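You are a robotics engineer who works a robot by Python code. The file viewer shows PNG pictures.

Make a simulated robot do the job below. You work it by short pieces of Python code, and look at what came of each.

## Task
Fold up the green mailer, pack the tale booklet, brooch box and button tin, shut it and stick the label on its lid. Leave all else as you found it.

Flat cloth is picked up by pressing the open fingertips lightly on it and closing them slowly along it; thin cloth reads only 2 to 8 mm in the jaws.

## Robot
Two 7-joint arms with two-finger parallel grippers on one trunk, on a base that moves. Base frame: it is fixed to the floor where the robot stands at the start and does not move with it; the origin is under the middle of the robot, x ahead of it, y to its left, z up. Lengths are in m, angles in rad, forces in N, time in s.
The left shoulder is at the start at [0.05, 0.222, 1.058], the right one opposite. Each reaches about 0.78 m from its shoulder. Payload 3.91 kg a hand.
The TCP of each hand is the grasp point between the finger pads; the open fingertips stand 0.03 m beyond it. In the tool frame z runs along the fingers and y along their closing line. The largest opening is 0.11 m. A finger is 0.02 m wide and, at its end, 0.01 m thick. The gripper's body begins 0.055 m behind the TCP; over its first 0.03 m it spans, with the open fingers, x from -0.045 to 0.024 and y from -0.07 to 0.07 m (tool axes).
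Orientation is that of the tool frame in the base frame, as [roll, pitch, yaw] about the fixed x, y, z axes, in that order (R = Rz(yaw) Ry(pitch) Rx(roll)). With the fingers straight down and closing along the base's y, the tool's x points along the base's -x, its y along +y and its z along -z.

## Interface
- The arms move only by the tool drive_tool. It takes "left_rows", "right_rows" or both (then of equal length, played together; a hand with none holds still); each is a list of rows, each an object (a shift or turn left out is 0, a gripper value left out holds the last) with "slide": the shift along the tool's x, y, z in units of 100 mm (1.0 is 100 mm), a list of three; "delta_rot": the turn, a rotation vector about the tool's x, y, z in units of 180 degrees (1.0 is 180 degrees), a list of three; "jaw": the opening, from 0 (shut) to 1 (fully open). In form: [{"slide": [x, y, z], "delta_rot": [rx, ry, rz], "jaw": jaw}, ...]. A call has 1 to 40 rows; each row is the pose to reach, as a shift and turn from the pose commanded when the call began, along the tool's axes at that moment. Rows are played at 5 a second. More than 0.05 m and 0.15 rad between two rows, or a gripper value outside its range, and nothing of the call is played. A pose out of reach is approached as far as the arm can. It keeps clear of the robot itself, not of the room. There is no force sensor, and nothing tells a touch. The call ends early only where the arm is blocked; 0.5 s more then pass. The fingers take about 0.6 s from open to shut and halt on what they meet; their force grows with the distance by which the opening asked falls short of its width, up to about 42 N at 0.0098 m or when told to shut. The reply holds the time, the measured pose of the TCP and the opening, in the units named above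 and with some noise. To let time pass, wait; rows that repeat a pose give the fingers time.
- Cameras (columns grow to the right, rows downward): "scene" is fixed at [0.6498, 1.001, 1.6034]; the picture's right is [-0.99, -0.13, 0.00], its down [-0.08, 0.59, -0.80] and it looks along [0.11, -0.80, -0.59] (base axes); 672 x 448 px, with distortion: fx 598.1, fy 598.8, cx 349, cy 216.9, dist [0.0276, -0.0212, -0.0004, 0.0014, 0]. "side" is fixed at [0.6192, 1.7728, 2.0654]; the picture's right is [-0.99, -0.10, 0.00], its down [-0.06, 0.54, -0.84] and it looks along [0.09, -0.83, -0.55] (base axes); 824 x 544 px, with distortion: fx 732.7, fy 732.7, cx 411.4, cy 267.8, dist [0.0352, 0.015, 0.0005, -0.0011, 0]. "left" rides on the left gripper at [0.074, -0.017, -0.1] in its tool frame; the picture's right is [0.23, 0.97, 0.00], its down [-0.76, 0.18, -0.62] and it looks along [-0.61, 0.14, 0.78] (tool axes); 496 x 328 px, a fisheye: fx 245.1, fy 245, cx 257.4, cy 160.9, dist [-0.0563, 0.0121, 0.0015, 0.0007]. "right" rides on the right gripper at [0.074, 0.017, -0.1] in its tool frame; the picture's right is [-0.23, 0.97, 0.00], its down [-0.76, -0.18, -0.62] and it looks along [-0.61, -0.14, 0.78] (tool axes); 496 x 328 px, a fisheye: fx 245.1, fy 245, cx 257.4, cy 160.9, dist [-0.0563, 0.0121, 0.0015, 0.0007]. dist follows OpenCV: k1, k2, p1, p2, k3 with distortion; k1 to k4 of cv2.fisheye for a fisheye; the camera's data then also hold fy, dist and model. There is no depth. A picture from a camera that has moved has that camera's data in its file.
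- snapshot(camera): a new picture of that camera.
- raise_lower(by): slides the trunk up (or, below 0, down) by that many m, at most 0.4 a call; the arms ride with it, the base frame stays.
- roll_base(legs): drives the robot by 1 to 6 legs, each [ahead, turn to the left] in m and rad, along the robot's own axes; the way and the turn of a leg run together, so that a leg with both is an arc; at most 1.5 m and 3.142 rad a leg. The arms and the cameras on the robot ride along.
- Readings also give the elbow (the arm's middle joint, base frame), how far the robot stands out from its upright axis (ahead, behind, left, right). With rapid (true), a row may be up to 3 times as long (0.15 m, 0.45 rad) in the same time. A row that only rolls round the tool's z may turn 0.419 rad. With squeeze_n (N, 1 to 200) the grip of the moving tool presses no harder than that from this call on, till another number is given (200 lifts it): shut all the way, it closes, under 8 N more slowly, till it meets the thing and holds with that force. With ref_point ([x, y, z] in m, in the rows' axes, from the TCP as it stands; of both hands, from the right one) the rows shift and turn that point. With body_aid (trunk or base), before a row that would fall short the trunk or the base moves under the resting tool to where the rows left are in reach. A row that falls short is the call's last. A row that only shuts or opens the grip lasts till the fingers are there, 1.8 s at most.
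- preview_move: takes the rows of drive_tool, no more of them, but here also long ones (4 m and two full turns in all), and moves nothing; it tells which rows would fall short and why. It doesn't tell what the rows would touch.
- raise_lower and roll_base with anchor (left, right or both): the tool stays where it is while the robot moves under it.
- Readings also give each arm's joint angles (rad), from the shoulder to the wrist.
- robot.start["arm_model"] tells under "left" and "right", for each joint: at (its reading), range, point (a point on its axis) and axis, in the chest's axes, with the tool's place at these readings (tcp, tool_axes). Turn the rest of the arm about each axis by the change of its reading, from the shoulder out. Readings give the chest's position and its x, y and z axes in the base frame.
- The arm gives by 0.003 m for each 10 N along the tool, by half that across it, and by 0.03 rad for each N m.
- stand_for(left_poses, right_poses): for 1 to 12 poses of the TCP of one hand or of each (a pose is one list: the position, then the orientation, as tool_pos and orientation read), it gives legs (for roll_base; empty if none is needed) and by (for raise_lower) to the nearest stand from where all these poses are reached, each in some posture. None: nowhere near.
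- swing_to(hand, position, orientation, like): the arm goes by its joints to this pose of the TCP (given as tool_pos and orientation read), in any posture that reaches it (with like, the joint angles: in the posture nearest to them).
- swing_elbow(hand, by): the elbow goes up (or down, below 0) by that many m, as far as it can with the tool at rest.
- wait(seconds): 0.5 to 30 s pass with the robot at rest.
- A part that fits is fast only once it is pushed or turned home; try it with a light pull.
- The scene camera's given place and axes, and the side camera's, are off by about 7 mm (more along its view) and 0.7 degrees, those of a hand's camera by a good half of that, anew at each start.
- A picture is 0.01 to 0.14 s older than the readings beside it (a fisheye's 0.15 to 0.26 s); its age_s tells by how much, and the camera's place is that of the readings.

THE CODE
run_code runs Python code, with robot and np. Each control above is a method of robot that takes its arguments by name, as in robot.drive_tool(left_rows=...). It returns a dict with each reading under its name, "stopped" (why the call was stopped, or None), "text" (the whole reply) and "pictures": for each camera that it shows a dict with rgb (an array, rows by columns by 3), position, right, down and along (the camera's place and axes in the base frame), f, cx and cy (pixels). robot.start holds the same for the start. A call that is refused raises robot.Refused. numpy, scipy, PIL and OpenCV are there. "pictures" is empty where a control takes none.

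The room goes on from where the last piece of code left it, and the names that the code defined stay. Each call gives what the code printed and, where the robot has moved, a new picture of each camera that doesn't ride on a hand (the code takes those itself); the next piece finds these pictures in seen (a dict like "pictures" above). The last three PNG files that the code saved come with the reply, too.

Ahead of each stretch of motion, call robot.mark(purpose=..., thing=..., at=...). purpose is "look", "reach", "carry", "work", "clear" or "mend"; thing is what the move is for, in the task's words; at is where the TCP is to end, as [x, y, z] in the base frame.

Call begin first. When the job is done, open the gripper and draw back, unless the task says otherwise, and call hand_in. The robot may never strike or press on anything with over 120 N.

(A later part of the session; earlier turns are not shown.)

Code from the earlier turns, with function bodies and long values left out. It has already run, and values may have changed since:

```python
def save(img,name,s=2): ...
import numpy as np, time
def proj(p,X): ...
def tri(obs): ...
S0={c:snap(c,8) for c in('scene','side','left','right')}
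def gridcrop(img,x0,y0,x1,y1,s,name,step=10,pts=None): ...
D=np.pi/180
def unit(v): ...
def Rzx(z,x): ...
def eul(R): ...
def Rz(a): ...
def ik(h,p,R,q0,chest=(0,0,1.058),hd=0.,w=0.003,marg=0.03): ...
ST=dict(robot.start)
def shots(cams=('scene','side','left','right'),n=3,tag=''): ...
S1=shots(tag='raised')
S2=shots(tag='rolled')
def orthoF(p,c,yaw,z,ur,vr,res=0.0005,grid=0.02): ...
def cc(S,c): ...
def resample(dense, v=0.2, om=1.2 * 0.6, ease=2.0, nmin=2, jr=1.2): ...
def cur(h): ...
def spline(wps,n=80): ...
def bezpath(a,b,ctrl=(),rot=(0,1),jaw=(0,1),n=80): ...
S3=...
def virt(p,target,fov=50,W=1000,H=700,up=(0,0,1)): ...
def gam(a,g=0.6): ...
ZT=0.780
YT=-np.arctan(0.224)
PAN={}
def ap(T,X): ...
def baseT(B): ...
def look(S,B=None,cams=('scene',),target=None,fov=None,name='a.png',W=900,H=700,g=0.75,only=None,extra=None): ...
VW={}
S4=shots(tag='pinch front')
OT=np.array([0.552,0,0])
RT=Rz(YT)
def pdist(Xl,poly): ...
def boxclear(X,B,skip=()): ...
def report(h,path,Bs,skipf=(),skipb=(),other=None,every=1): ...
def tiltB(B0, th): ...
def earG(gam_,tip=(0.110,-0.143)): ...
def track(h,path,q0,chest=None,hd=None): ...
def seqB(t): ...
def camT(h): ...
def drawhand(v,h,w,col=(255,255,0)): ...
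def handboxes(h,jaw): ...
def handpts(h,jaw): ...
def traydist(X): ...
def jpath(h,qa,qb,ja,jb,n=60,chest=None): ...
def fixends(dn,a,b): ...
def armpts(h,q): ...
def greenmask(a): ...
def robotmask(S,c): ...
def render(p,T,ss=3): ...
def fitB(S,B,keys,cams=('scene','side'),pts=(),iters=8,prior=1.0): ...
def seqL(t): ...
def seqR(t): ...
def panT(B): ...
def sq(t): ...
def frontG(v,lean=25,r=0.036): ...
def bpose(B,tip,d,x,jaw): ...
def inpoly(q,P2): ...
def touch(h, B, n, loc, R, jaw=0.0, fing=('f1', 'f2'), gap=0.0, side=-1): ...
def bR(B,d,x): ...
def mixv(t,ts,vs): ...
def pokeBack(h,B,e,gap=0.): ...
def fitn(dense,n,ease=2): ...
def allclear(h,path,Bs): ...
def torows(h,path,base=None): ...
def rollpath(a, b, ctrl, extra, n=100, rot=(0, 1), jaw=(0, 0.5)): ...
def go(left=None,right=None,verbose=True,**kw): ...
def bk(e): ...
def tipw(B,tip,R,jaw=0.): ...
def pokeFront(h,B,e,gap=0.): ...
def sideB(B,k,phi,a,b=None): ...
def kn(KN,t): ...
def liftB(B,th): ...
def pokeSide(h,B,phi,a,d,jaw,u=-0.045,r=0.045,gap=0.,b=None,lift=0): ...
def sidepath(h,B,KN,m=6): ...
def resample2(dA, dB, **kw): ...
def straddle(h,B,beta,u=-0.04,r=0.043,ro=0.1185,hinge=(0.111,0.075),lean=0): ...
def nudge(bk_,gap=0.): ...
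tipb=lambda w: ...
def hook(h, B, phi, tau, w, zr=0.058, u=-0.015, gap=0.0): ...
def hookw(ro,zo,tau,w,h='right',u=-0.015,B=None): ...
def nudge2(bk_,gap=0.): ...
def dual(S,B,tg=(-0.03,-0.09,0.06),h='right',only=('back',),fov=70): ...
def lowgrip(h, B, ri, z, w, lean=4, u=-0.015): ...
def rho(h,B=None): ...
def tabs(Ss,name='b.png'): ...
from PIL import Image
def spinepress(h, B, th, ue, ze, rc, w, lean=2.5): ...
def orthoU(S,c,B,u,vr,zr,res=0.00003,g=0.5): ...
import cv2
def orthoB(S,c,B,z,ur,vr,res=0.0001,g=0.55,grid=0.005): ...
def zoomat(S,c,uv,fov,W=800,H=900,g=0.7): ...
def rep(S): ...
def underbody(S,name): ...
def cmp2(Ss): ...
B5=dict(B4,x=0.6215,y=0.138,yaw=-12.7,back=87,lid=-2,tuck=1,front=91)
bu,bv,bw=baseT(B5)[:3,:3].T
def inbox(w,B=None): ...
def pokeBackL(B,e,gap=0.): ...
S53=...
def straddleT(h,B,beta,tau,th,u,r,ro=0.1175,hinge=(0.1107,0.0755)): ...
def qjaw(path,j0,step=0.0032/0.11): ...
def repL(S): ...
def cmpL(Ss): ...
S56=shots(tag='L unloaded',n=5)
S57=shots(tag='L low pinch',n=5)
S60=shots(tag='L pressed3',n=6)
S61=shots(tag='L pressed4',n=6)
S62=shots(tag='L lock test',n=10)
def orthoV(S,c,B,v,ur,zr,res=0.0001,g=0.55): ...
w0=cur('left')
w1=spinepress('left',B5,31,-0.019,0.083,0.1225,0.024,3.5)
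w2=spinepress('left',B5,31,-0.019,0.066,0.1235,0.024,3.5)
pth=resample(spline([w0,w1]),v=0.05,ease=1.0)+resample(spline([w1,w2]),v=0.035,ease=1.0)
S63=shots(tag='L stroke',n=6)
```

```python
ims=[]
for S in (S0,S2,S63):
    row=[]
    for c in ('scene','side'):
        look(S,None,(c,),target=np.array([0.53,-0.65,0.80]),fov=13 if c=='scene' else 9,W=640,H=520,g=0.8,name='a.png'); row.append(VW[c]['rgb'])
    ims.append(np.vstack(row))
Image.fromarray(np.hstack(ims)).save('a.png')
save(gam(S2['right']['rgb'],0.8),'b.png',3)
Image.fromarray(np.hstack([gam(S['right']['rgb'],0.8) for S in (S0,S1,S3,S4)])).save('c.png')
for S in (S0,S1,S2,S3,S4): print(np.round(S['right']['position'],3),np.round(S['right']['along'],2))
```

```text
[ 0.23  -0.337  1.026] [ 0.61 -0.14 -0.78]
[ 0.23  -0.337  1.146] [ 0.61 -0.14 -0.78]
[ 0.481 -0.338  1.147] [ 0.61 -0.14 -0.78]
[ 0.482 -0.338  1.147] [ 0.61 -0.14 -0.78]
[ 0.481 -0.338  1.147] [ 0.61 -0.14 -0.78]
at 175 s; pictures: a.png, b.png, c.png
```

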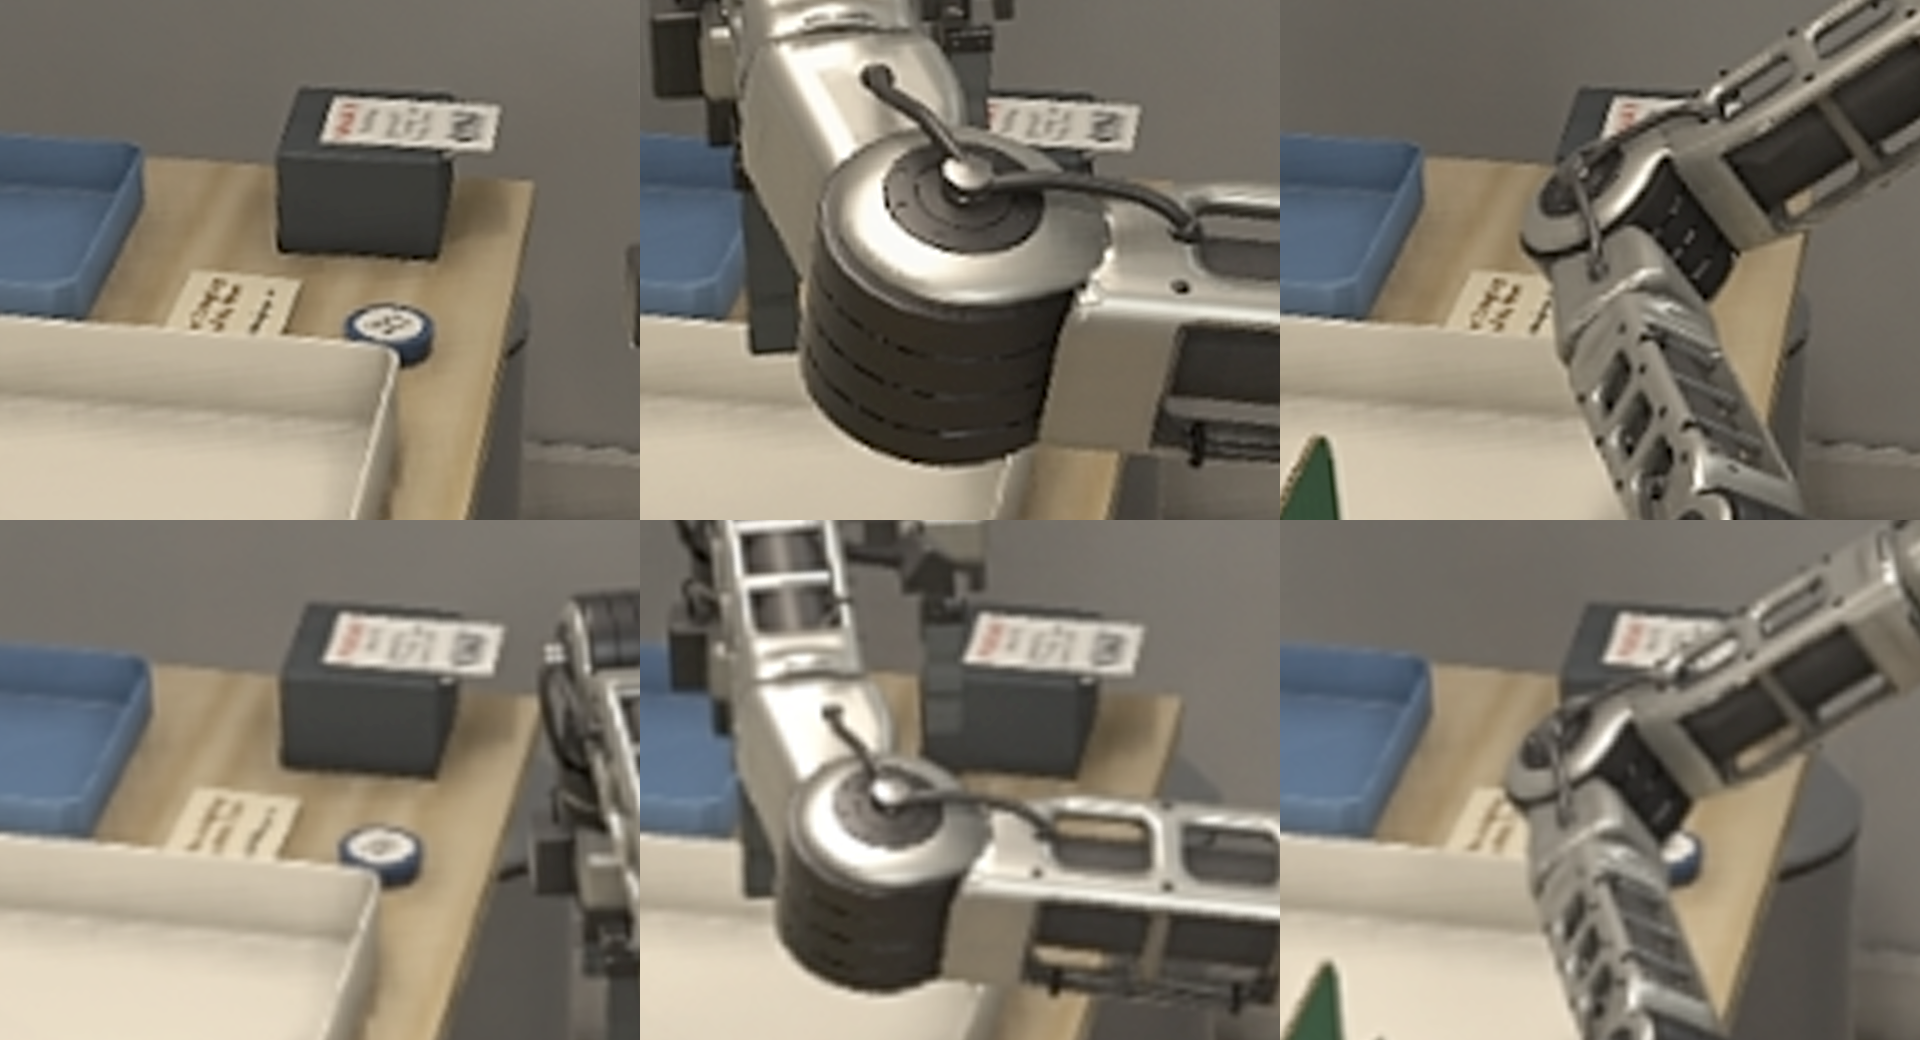

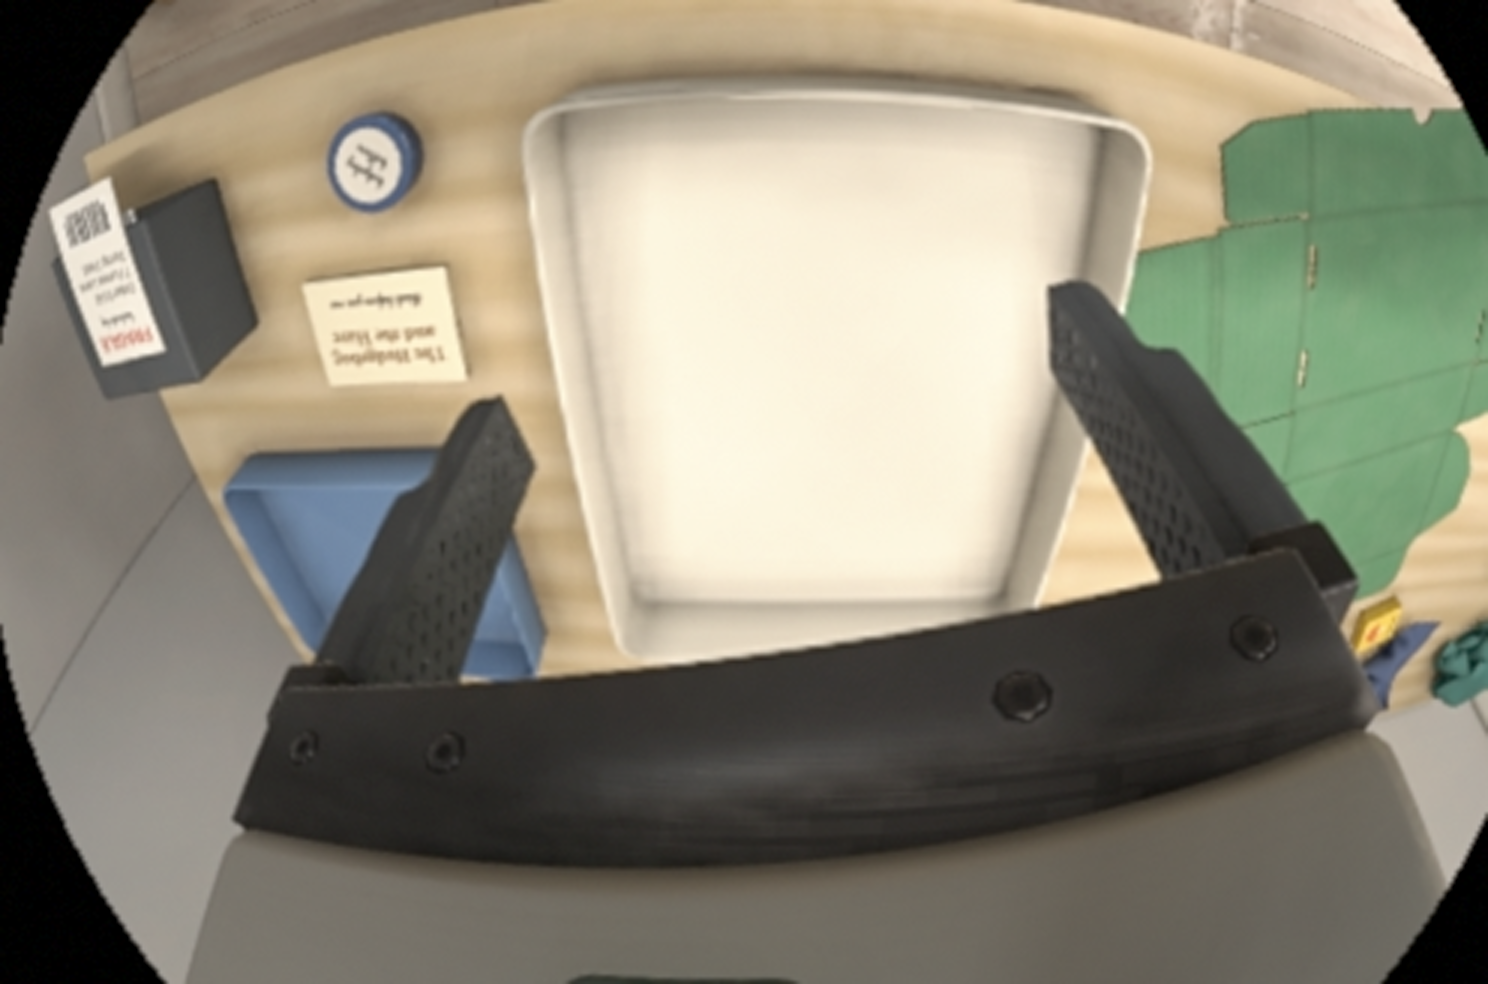

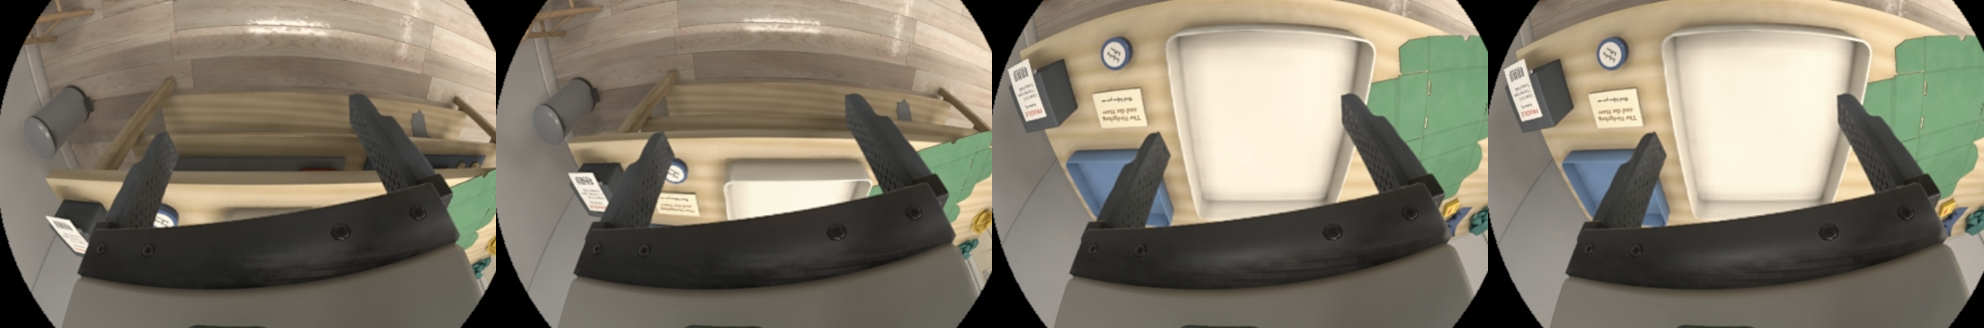

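```python
def oT(S,c,z,ur,vr,res=0.0004): return orthoF(cc(S,c),OT,YT*(1 if abs(YT)<1 else D),z,ur,vr,res,0.02)
print(YT,OT)
ims=[oT(S2,'right',ZT+0.003,(0.0,0.30),(-0.82,-0.45)),oT(S1,'right',ZT+0.003,(0.0,0.30),(-0.82,-0.45))]
Image.fromarray(np.hstack(ims)).save('a.png')
ims=[oT(S0,'scene',ZT+0.003,(0.0,0.30),(-0.82,-0.45)),oT(S0,'side',ZT+0.003,(0.0,0.30),(-0.82,-0.45))]
Image.fromarray(np.hstack(ims)).save('b.png')
p=cc(S2,'right'); v=virt(p,np.array([0.58,-0.60,0.783]),22,1200,900,up=(0,0,1)); Image.fromarray(gam(v['rgb'],1.3)).save('c.png')
```

```text
-0.22036242435665723 [0.552 0.    0.   ]
at 175 s; pictures: a.png, b.png, c.png
```

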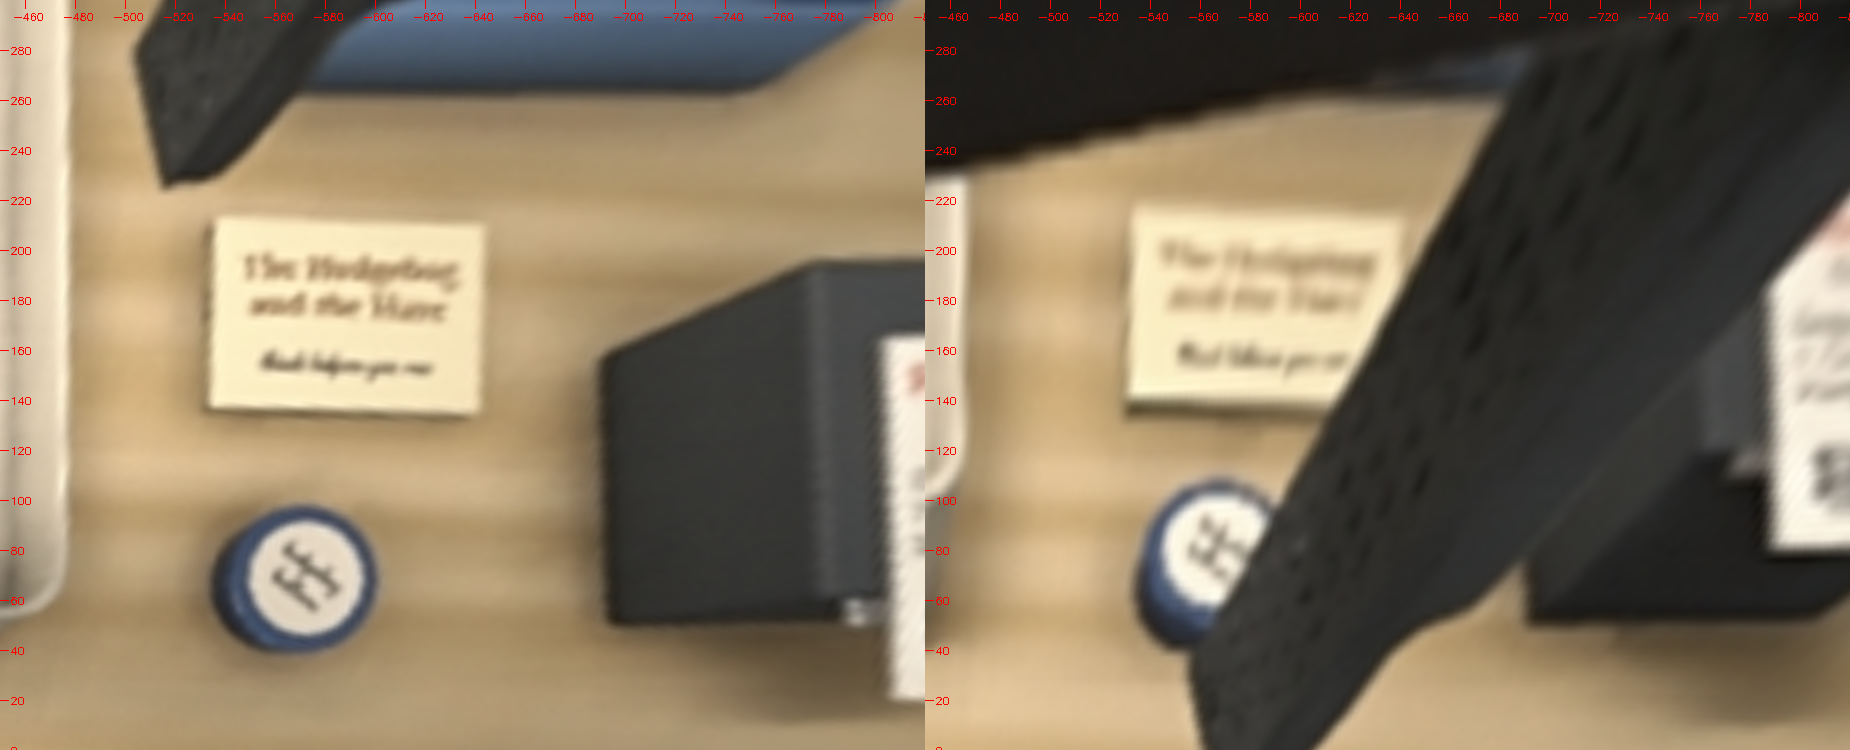

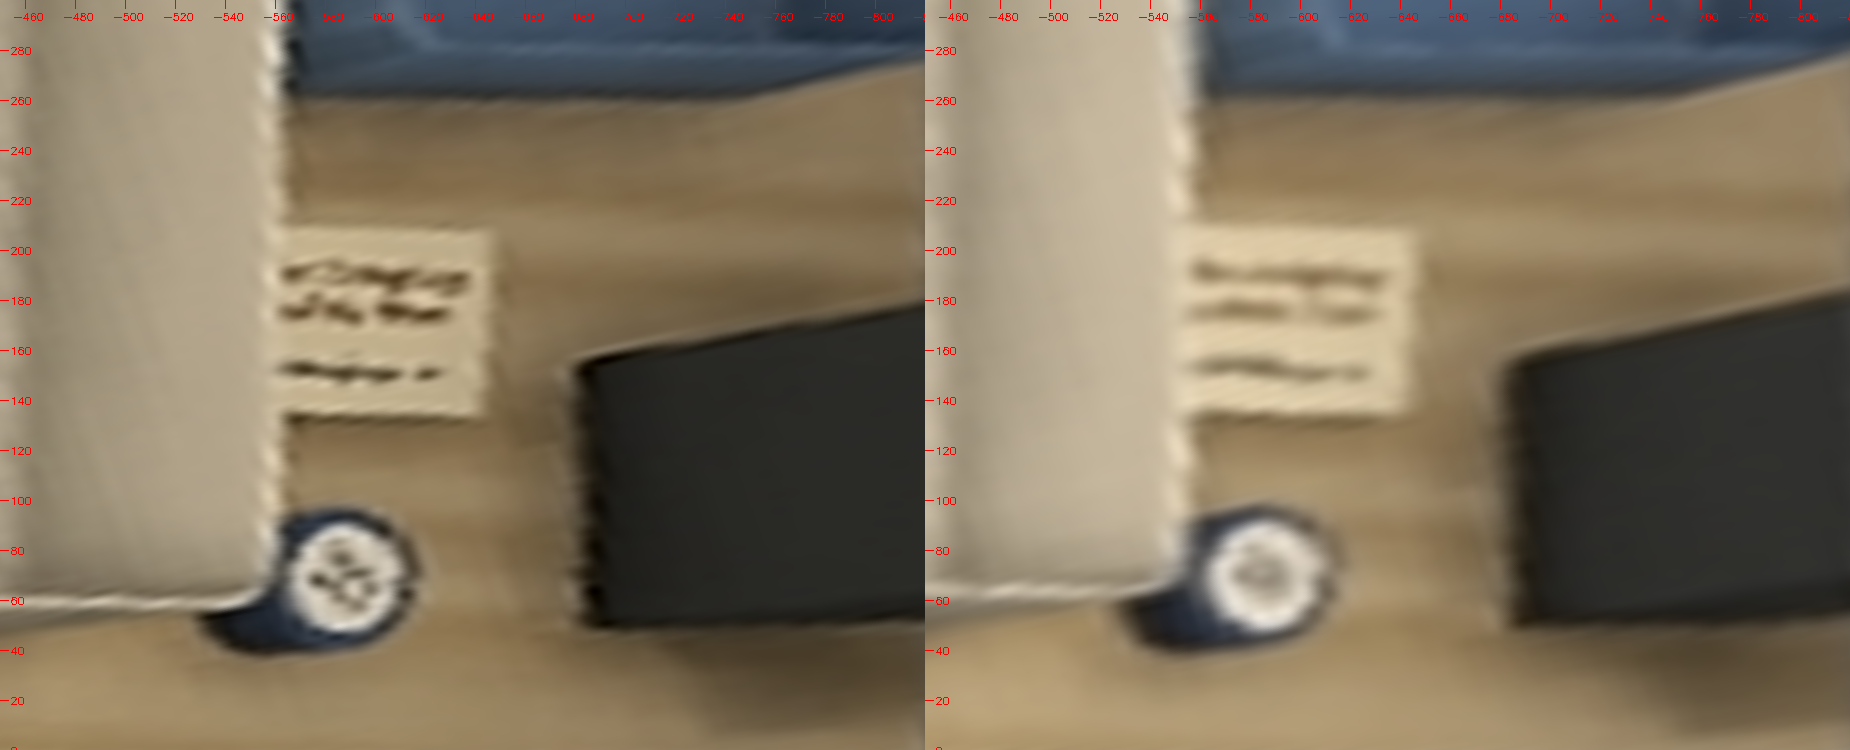

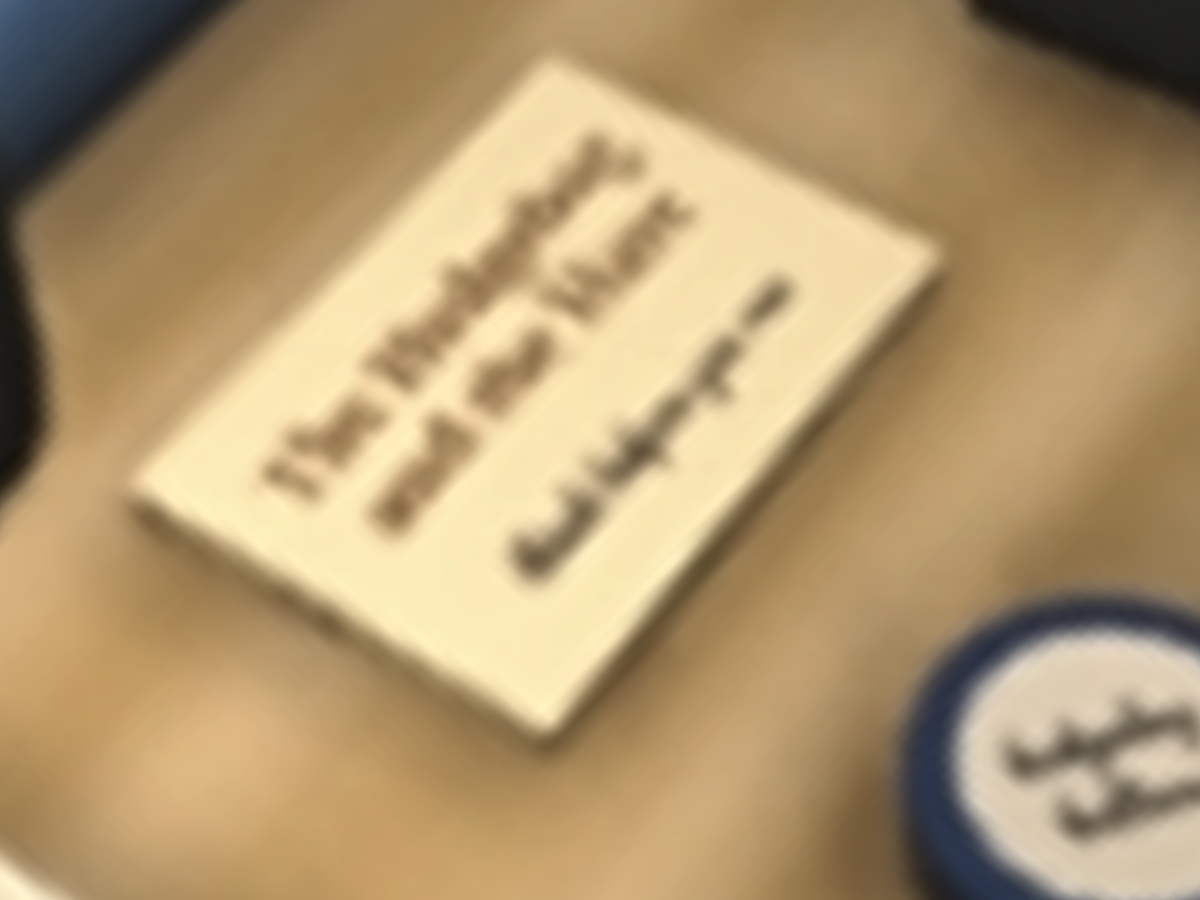

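```python
def oW(S,c,z,cx,cy,half=0.06,res=0.00015):
    return orthoF(cc(S,c),(cx,cy),0.,z,(-half,half),(-half,half),res,0.01)
S64=shots(('scene','side'),n=8,tag='items')
ims=[oW(S64,'scene',ZT+0.022,1.11,0.19),oW(S64,'side',ZT+0.022,1.11,0.19)]
Image.fromarray(np.hstack(ims)).save('a.png')
ims=[oW(S64,'scene',ZT,1.11,0.19),oW(S64,'side',ZT,1.11,0.19)]
Image.fromarray(np.hstack(ims)).save('b.png')
ims=[oT(S,c,ZT+0.086,(-0.02,0.20),(-0.82,-0.66),0.0003) for S,c in ((S2,'right'),(S1,'right'),(S0,'scene'))]
Image.fromarray(np.hstack(ims)).save('c.png')
print(PAN['duL'],PAN['tuck'],PAN['lid'])
print(ST['stands out'],ST['trunk travel left (down, up)'])
```

```text
('lid', array([0.    , 0.1045, 0.    ]), array([1., 0., 0.]), array([[0.149 , 0.1045, 0.    ],
       [0.152 , 0.118 , 0.    ],
       [0.164 , 0.136 , 0.    ],
       [0.183 , 0.152 , 0.    ],
       [0.21  , 0.167 , 0.    ],
       [0.261 , 0.167 , 0.    ],
       [0.283 , 0.1045, 0.    ]])) ('lid', array([0.2905, 0.    , 0.    ]), array([ 0., -1.,  0.]), array([[ 0.2905, -0.101 ,  0.    ],
       [ 0.34  , -0.099 ,  0.    ],
       [ 0.351 , -0.093 ,  0.    ],
       [ 0.3555, -0.082 ,  0.    ],
       [ 0.3555,  0.082 ,  0.    ],
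       [ 0.351 ,  0.093 ,  0.    ],
       [ 0.34  ,  0.099 ,  0.    ],
       [ 0.2905,  0.101 ,  0.    ]])) ('back', array([0.1455, 0.    , 0.    ]), array([ 0., -1.,  0.]), array([[ 0.1455, -0.1045,  0.    ],
       [ 0.2905, -0.1045,  0.    ],
       [ 0.2905,  0.1045,  0.    ],
       [ 0.1455,  0.1045,  0.    ]]))
[0.452, 0.293, 0.545, 0.293] [-0.421, 0.061]
at 175 s; pictures: a.png, b.png, c.png
```

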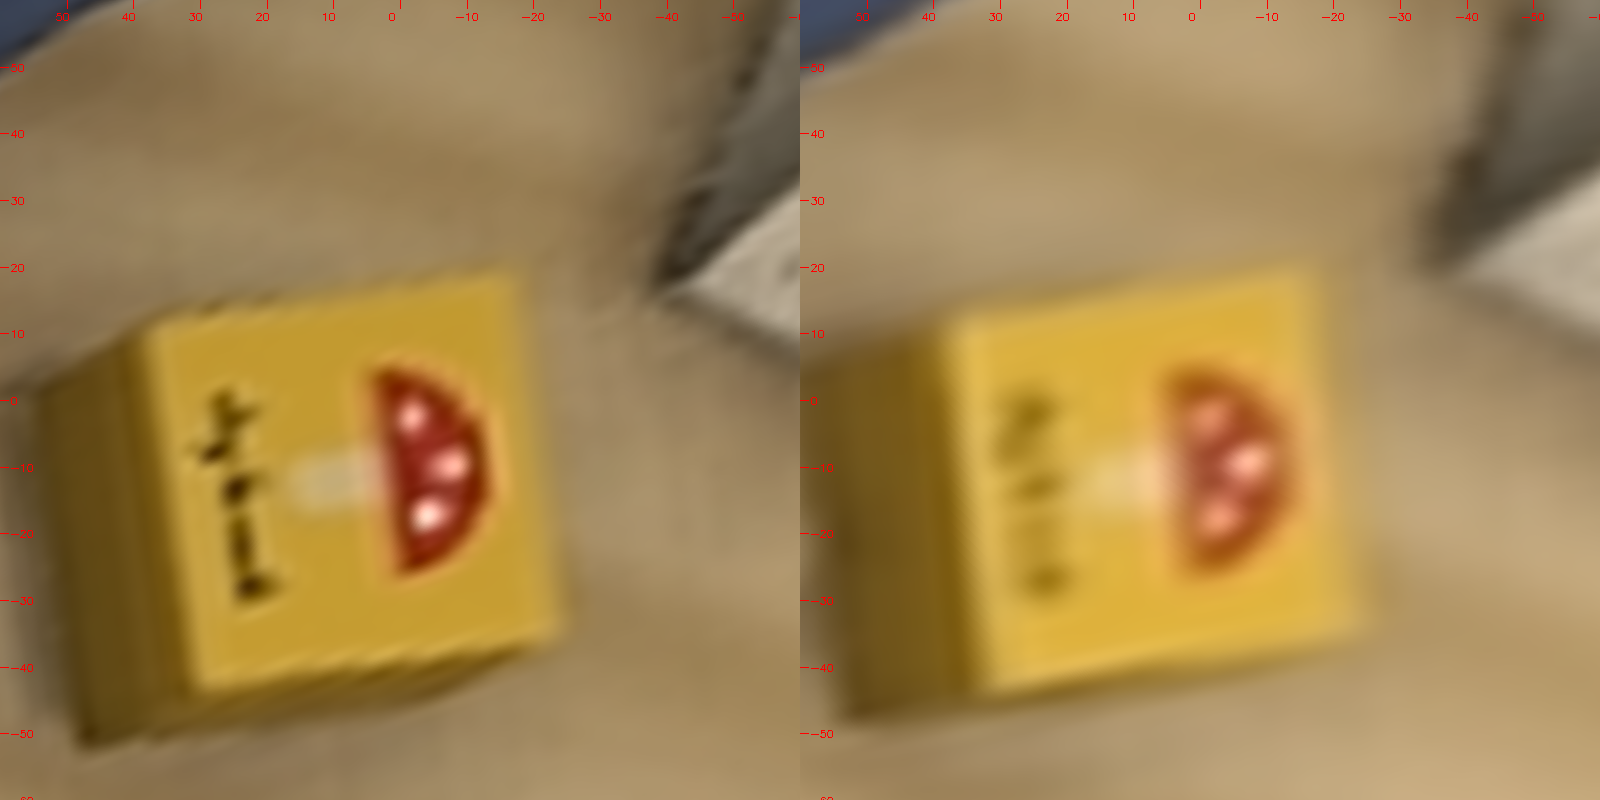

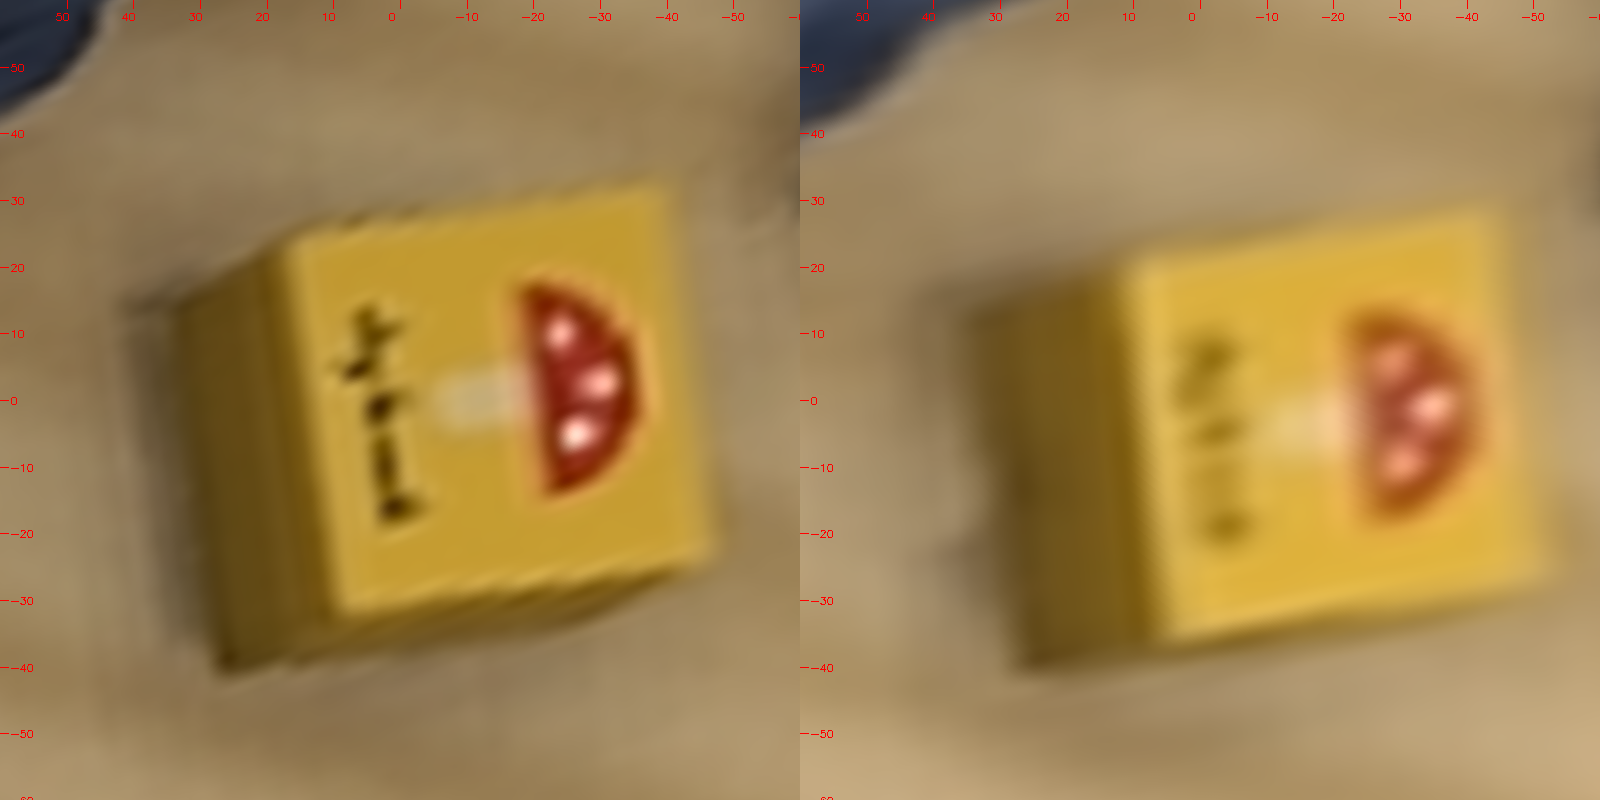

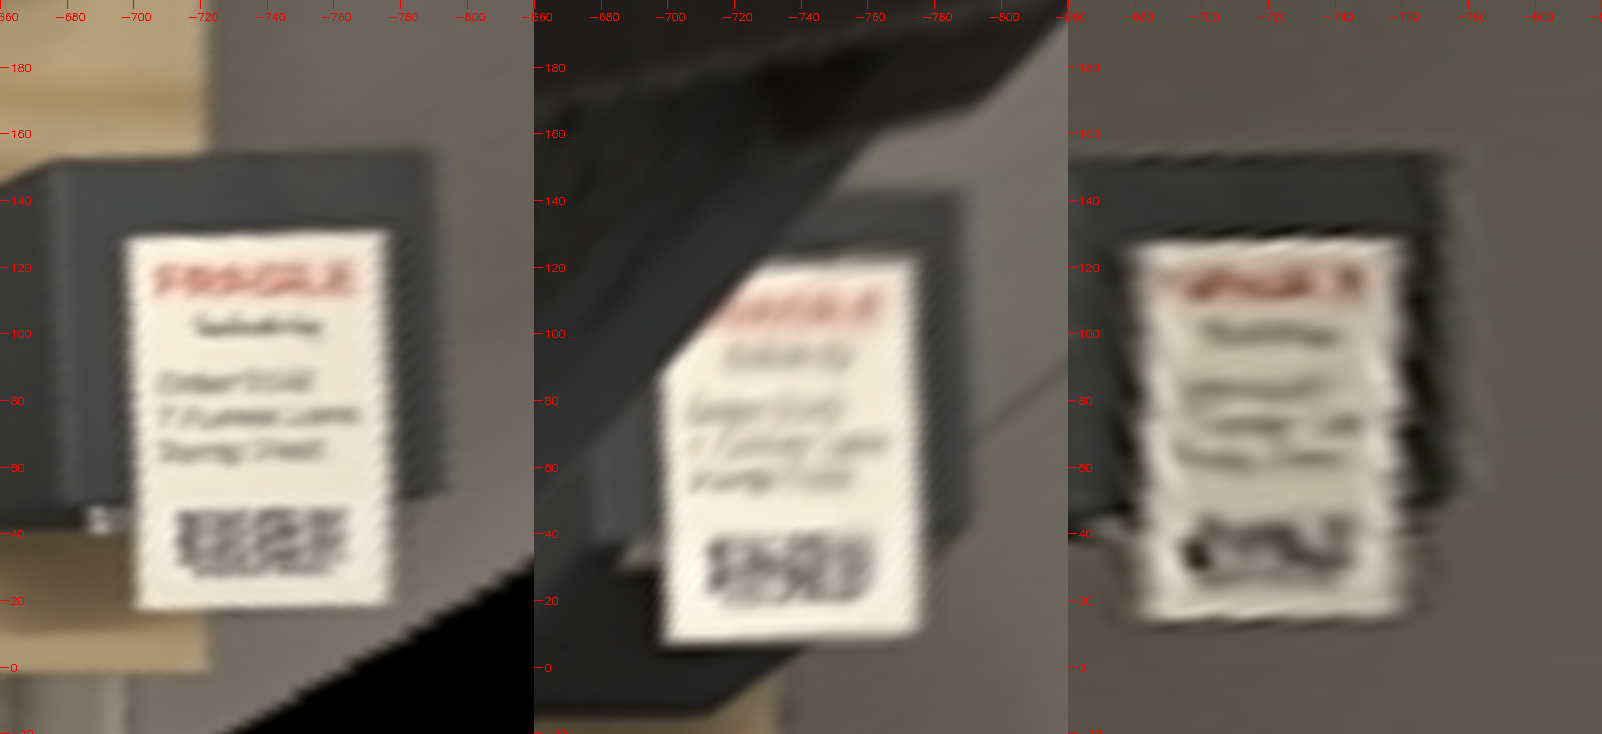

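```python
BRO=np.array([1.0995,0.194,ZT]); BRY=7.5*D
def downR(yaw,tilt=0.,cam=180.,lean=0.):
    # hand from above; camera toward direction (yaw+cam); top leaning 'tilt' toward the camera side, 'lean' to its left
    x=Rz(yaw+cam*D)@np.array([1.,0,0]); y=np.cross([0,0,1.],x)
    d=np.array([0,0,1.])*np.cos(tilt*D)+x*np.sin(tilt*D)+y*np.tan(lean*D)*np.cos(tilt*D)
    return Rzx(-unit(d),x)
def tipW(tip,R,jaw): return (np.array(tip,float)-0.03*R[:,2],R,jaw)
def TW(u,v,z): return OT+RT@np.array([u,v,0])+np.array([0,0,ZT+z])
print(TW(0.172,-0.587,0),TW(0.068,-0.563,0))
def pose6(w): return [float(x) for x in np.r_[w[0],eul(w[1])]]
for tl in (15,25,35):
    gB=tipW(BRO+np.array([0.002,0,0.008]),downR(BRY,tl),0.75)
    print(tl,robot.stand_for(left_poses=[pose6(gB)]))
for bx,by,hd,dz in [(0.372,-0.018,-20,0),(0.372,-0.018,-20,-0.05),(0.38,-0.018,-20,0),(0.385,-0.025,-23,0)]:
    ch=np.array([bx-0.005*np.cos(hd*D),by,1.179+dz])
    for tl in (15,20,25,30):
        gB=tipW(BRO+np.array([0.002,0,0.008]),downR(BRY,tl),0.75)
        q,e=ik('left',gB[0],gB[1],[0.8,0.5,-1.3,0.8,1.0,-1.0,0.5],ch,hd*D); print(bx,by,hd,dz,tl,q.round(2),round(e,4))
```

```text
[ 0.59153235 -0.61040167  0.78      ] [ 0.49529325 -0.56424936  0.78      ]
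15 {'stopped': None, 'text': 'legs: [[0.0, 1.107], [0.1677, 0.0], [0.0, -2.154]]\nby: -0.2', 'legs': [[0.0, 1.107], [0.1677, 0.0], [0.0, -2.154]], 'by': -0.2, 'pictures': {}}
25 {'stopped': None, 'text': 'legs: [[0.075, 0.0], [0.0, -1.047]]\nby: -0.2', 'legs': [[0.075, 0.0], [0.0, -1.047]], 'by': -0.2, 'pictures': {}}
35 {'stopped': None, 'text': 'legs: [[0.075, 0.0], [0.0, -1.047]]\nby: -0.1', 'legs': [[0.075, 0.0], [0.0, -1.047]], 'by': -0.1, 'pictures': {}}
0.372 -0.018 -20 0 15 [ 1.15  0.52 -1.13  0.38  1.15 -1.07  0.33] 0.0002
0.372 -0.018 -20 0 20 [ 1.08  0.65 -1.15  0.65  1.07 -1.02  0.51] 0.0
0.372 -0.018 -20 0 25 [ 1.03  0.72 -1.15  0.82  0.98 -0.96  0.65] 0.0
0.372 -0.018 -20 0 30 [ 0.97  0.76 -1.15  0.94  0.87 -0.9   0.77] 0.0
0.372 -0.018 -20 -0.05 15 [ 1.19  0.64 -1.13  0.62  1.12 -1.2   0.44] 0.0
0.372 -0.018 -20 -0.05 20 [ 1.13  0.73 -1.13  0.82  1.06 -1.15  0.57] 0.0
0.372 -0.018 -20 -0.05 25 [ 1.08  0.79 -1.13  0.96  0.98 -1.09  0.68] 0.0
0.372 -0.018 -20 -0.05 30 [ 1.03  0.83 -1.12  1.07  0.88 -1.03  0.78] 0.0001
0.38 -0.018 -20 0 15 [ 1.12  0.6  -1.14  0.54  1.13 -1.09  0.42] 0.0001
0.38 -0.018 -20 0 20 [ 1.06  0.69 -1.15  0.75  1.06 -1.04  0.56] 0.0
0.38 -0.018 -20 0 25 [ 1.    0.75 -1.15  0.89  0.96 -0.98  0.69] 0.0
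0.38 -0.018 -20 0 30 [ 0.95  0.79 -1.14  1.    0.85 -0.92  0.81] 0.0001
0.385 -0.025 -23 0 15 [ 1.05  0.76 -1.12  0.73  1.14 -1.11  0.5 ] 0.0
0.385 -0.025 -23 0 20 [ 0.99  0.83 -1.12  0.89  1.07 -1.04  0.62] 0.0
0.385 -0.025 -23 0 25 [ 0.94  0.88 -1.13  1.01  0.97 -0.97  0.74] 0.0
0.385 -0.025 -23 0 30 [ 0.89  0.91 -1.12  1.1   0.86 -0.91  0.86] 0.0001
at 175 s; pictures: scene, side
```

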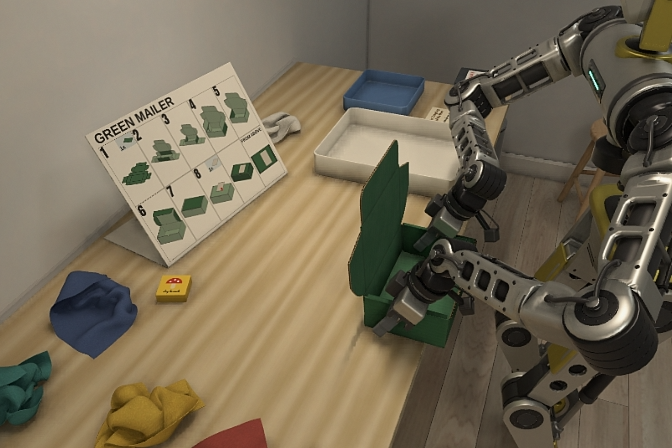

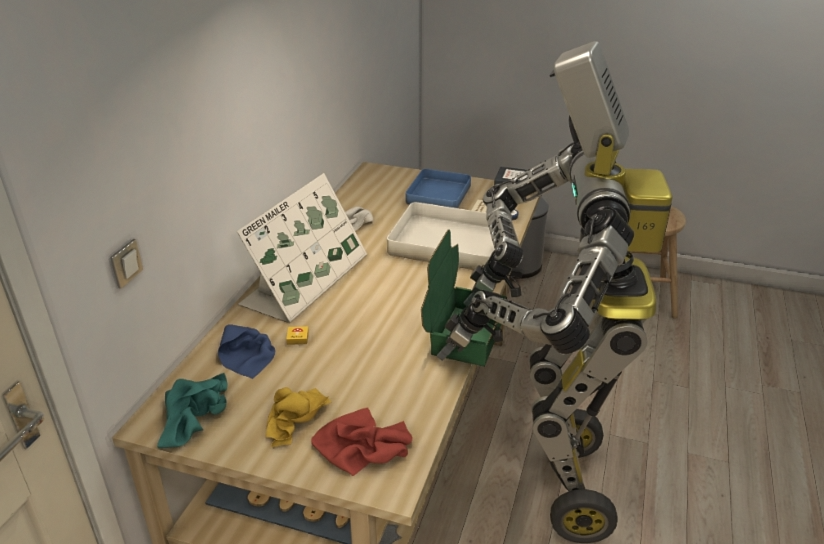

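```python
pS,pD=cc(S64,'scene'),cc(S64,'side')
gridcrop(gam(pS['rgb'],0.7),470,220,672,448,5,'a.png',10)
gridcrop(gam(pD['rgb'],0.7),370,270,680,544,4,'b.png',10)
v=virt(cc(S0,'right'),np.array([0.55,-0.25,0.4]),90,1000,800,up=(0,0,1)); a=gam(v['rgb'],0.6)
v2=virt(cc(S53,'left'),np.array([0.55,-0.05,0.45]),90,1000,800,up=(0,0,1)); b=gam(v2['rgb'],0.6)
Image.fromarray(np.hstack([a,b])).save('c.png')
for nm,ua,ub in (('Lknee',(529,419),(548,425)),('Rknee',(515,334),(544,374))):
    print(nm,tri([(pS,np.array(ua,float)),(pD,np.array(ub,float))]))
```

```text
Lknee (array([0.37883161, 0.2102458 , 0.52277281]), [array([-0.8,  0.3]), array([ 0.5, -0.3])])
Rknee (array([ 0.3691193 , -0.08283912,  0.46004796]), [array([-0.3,  0.1]), array([ 0.2, -0.1])])
at 175 s; pictures: a.png, b.png, c.png
```

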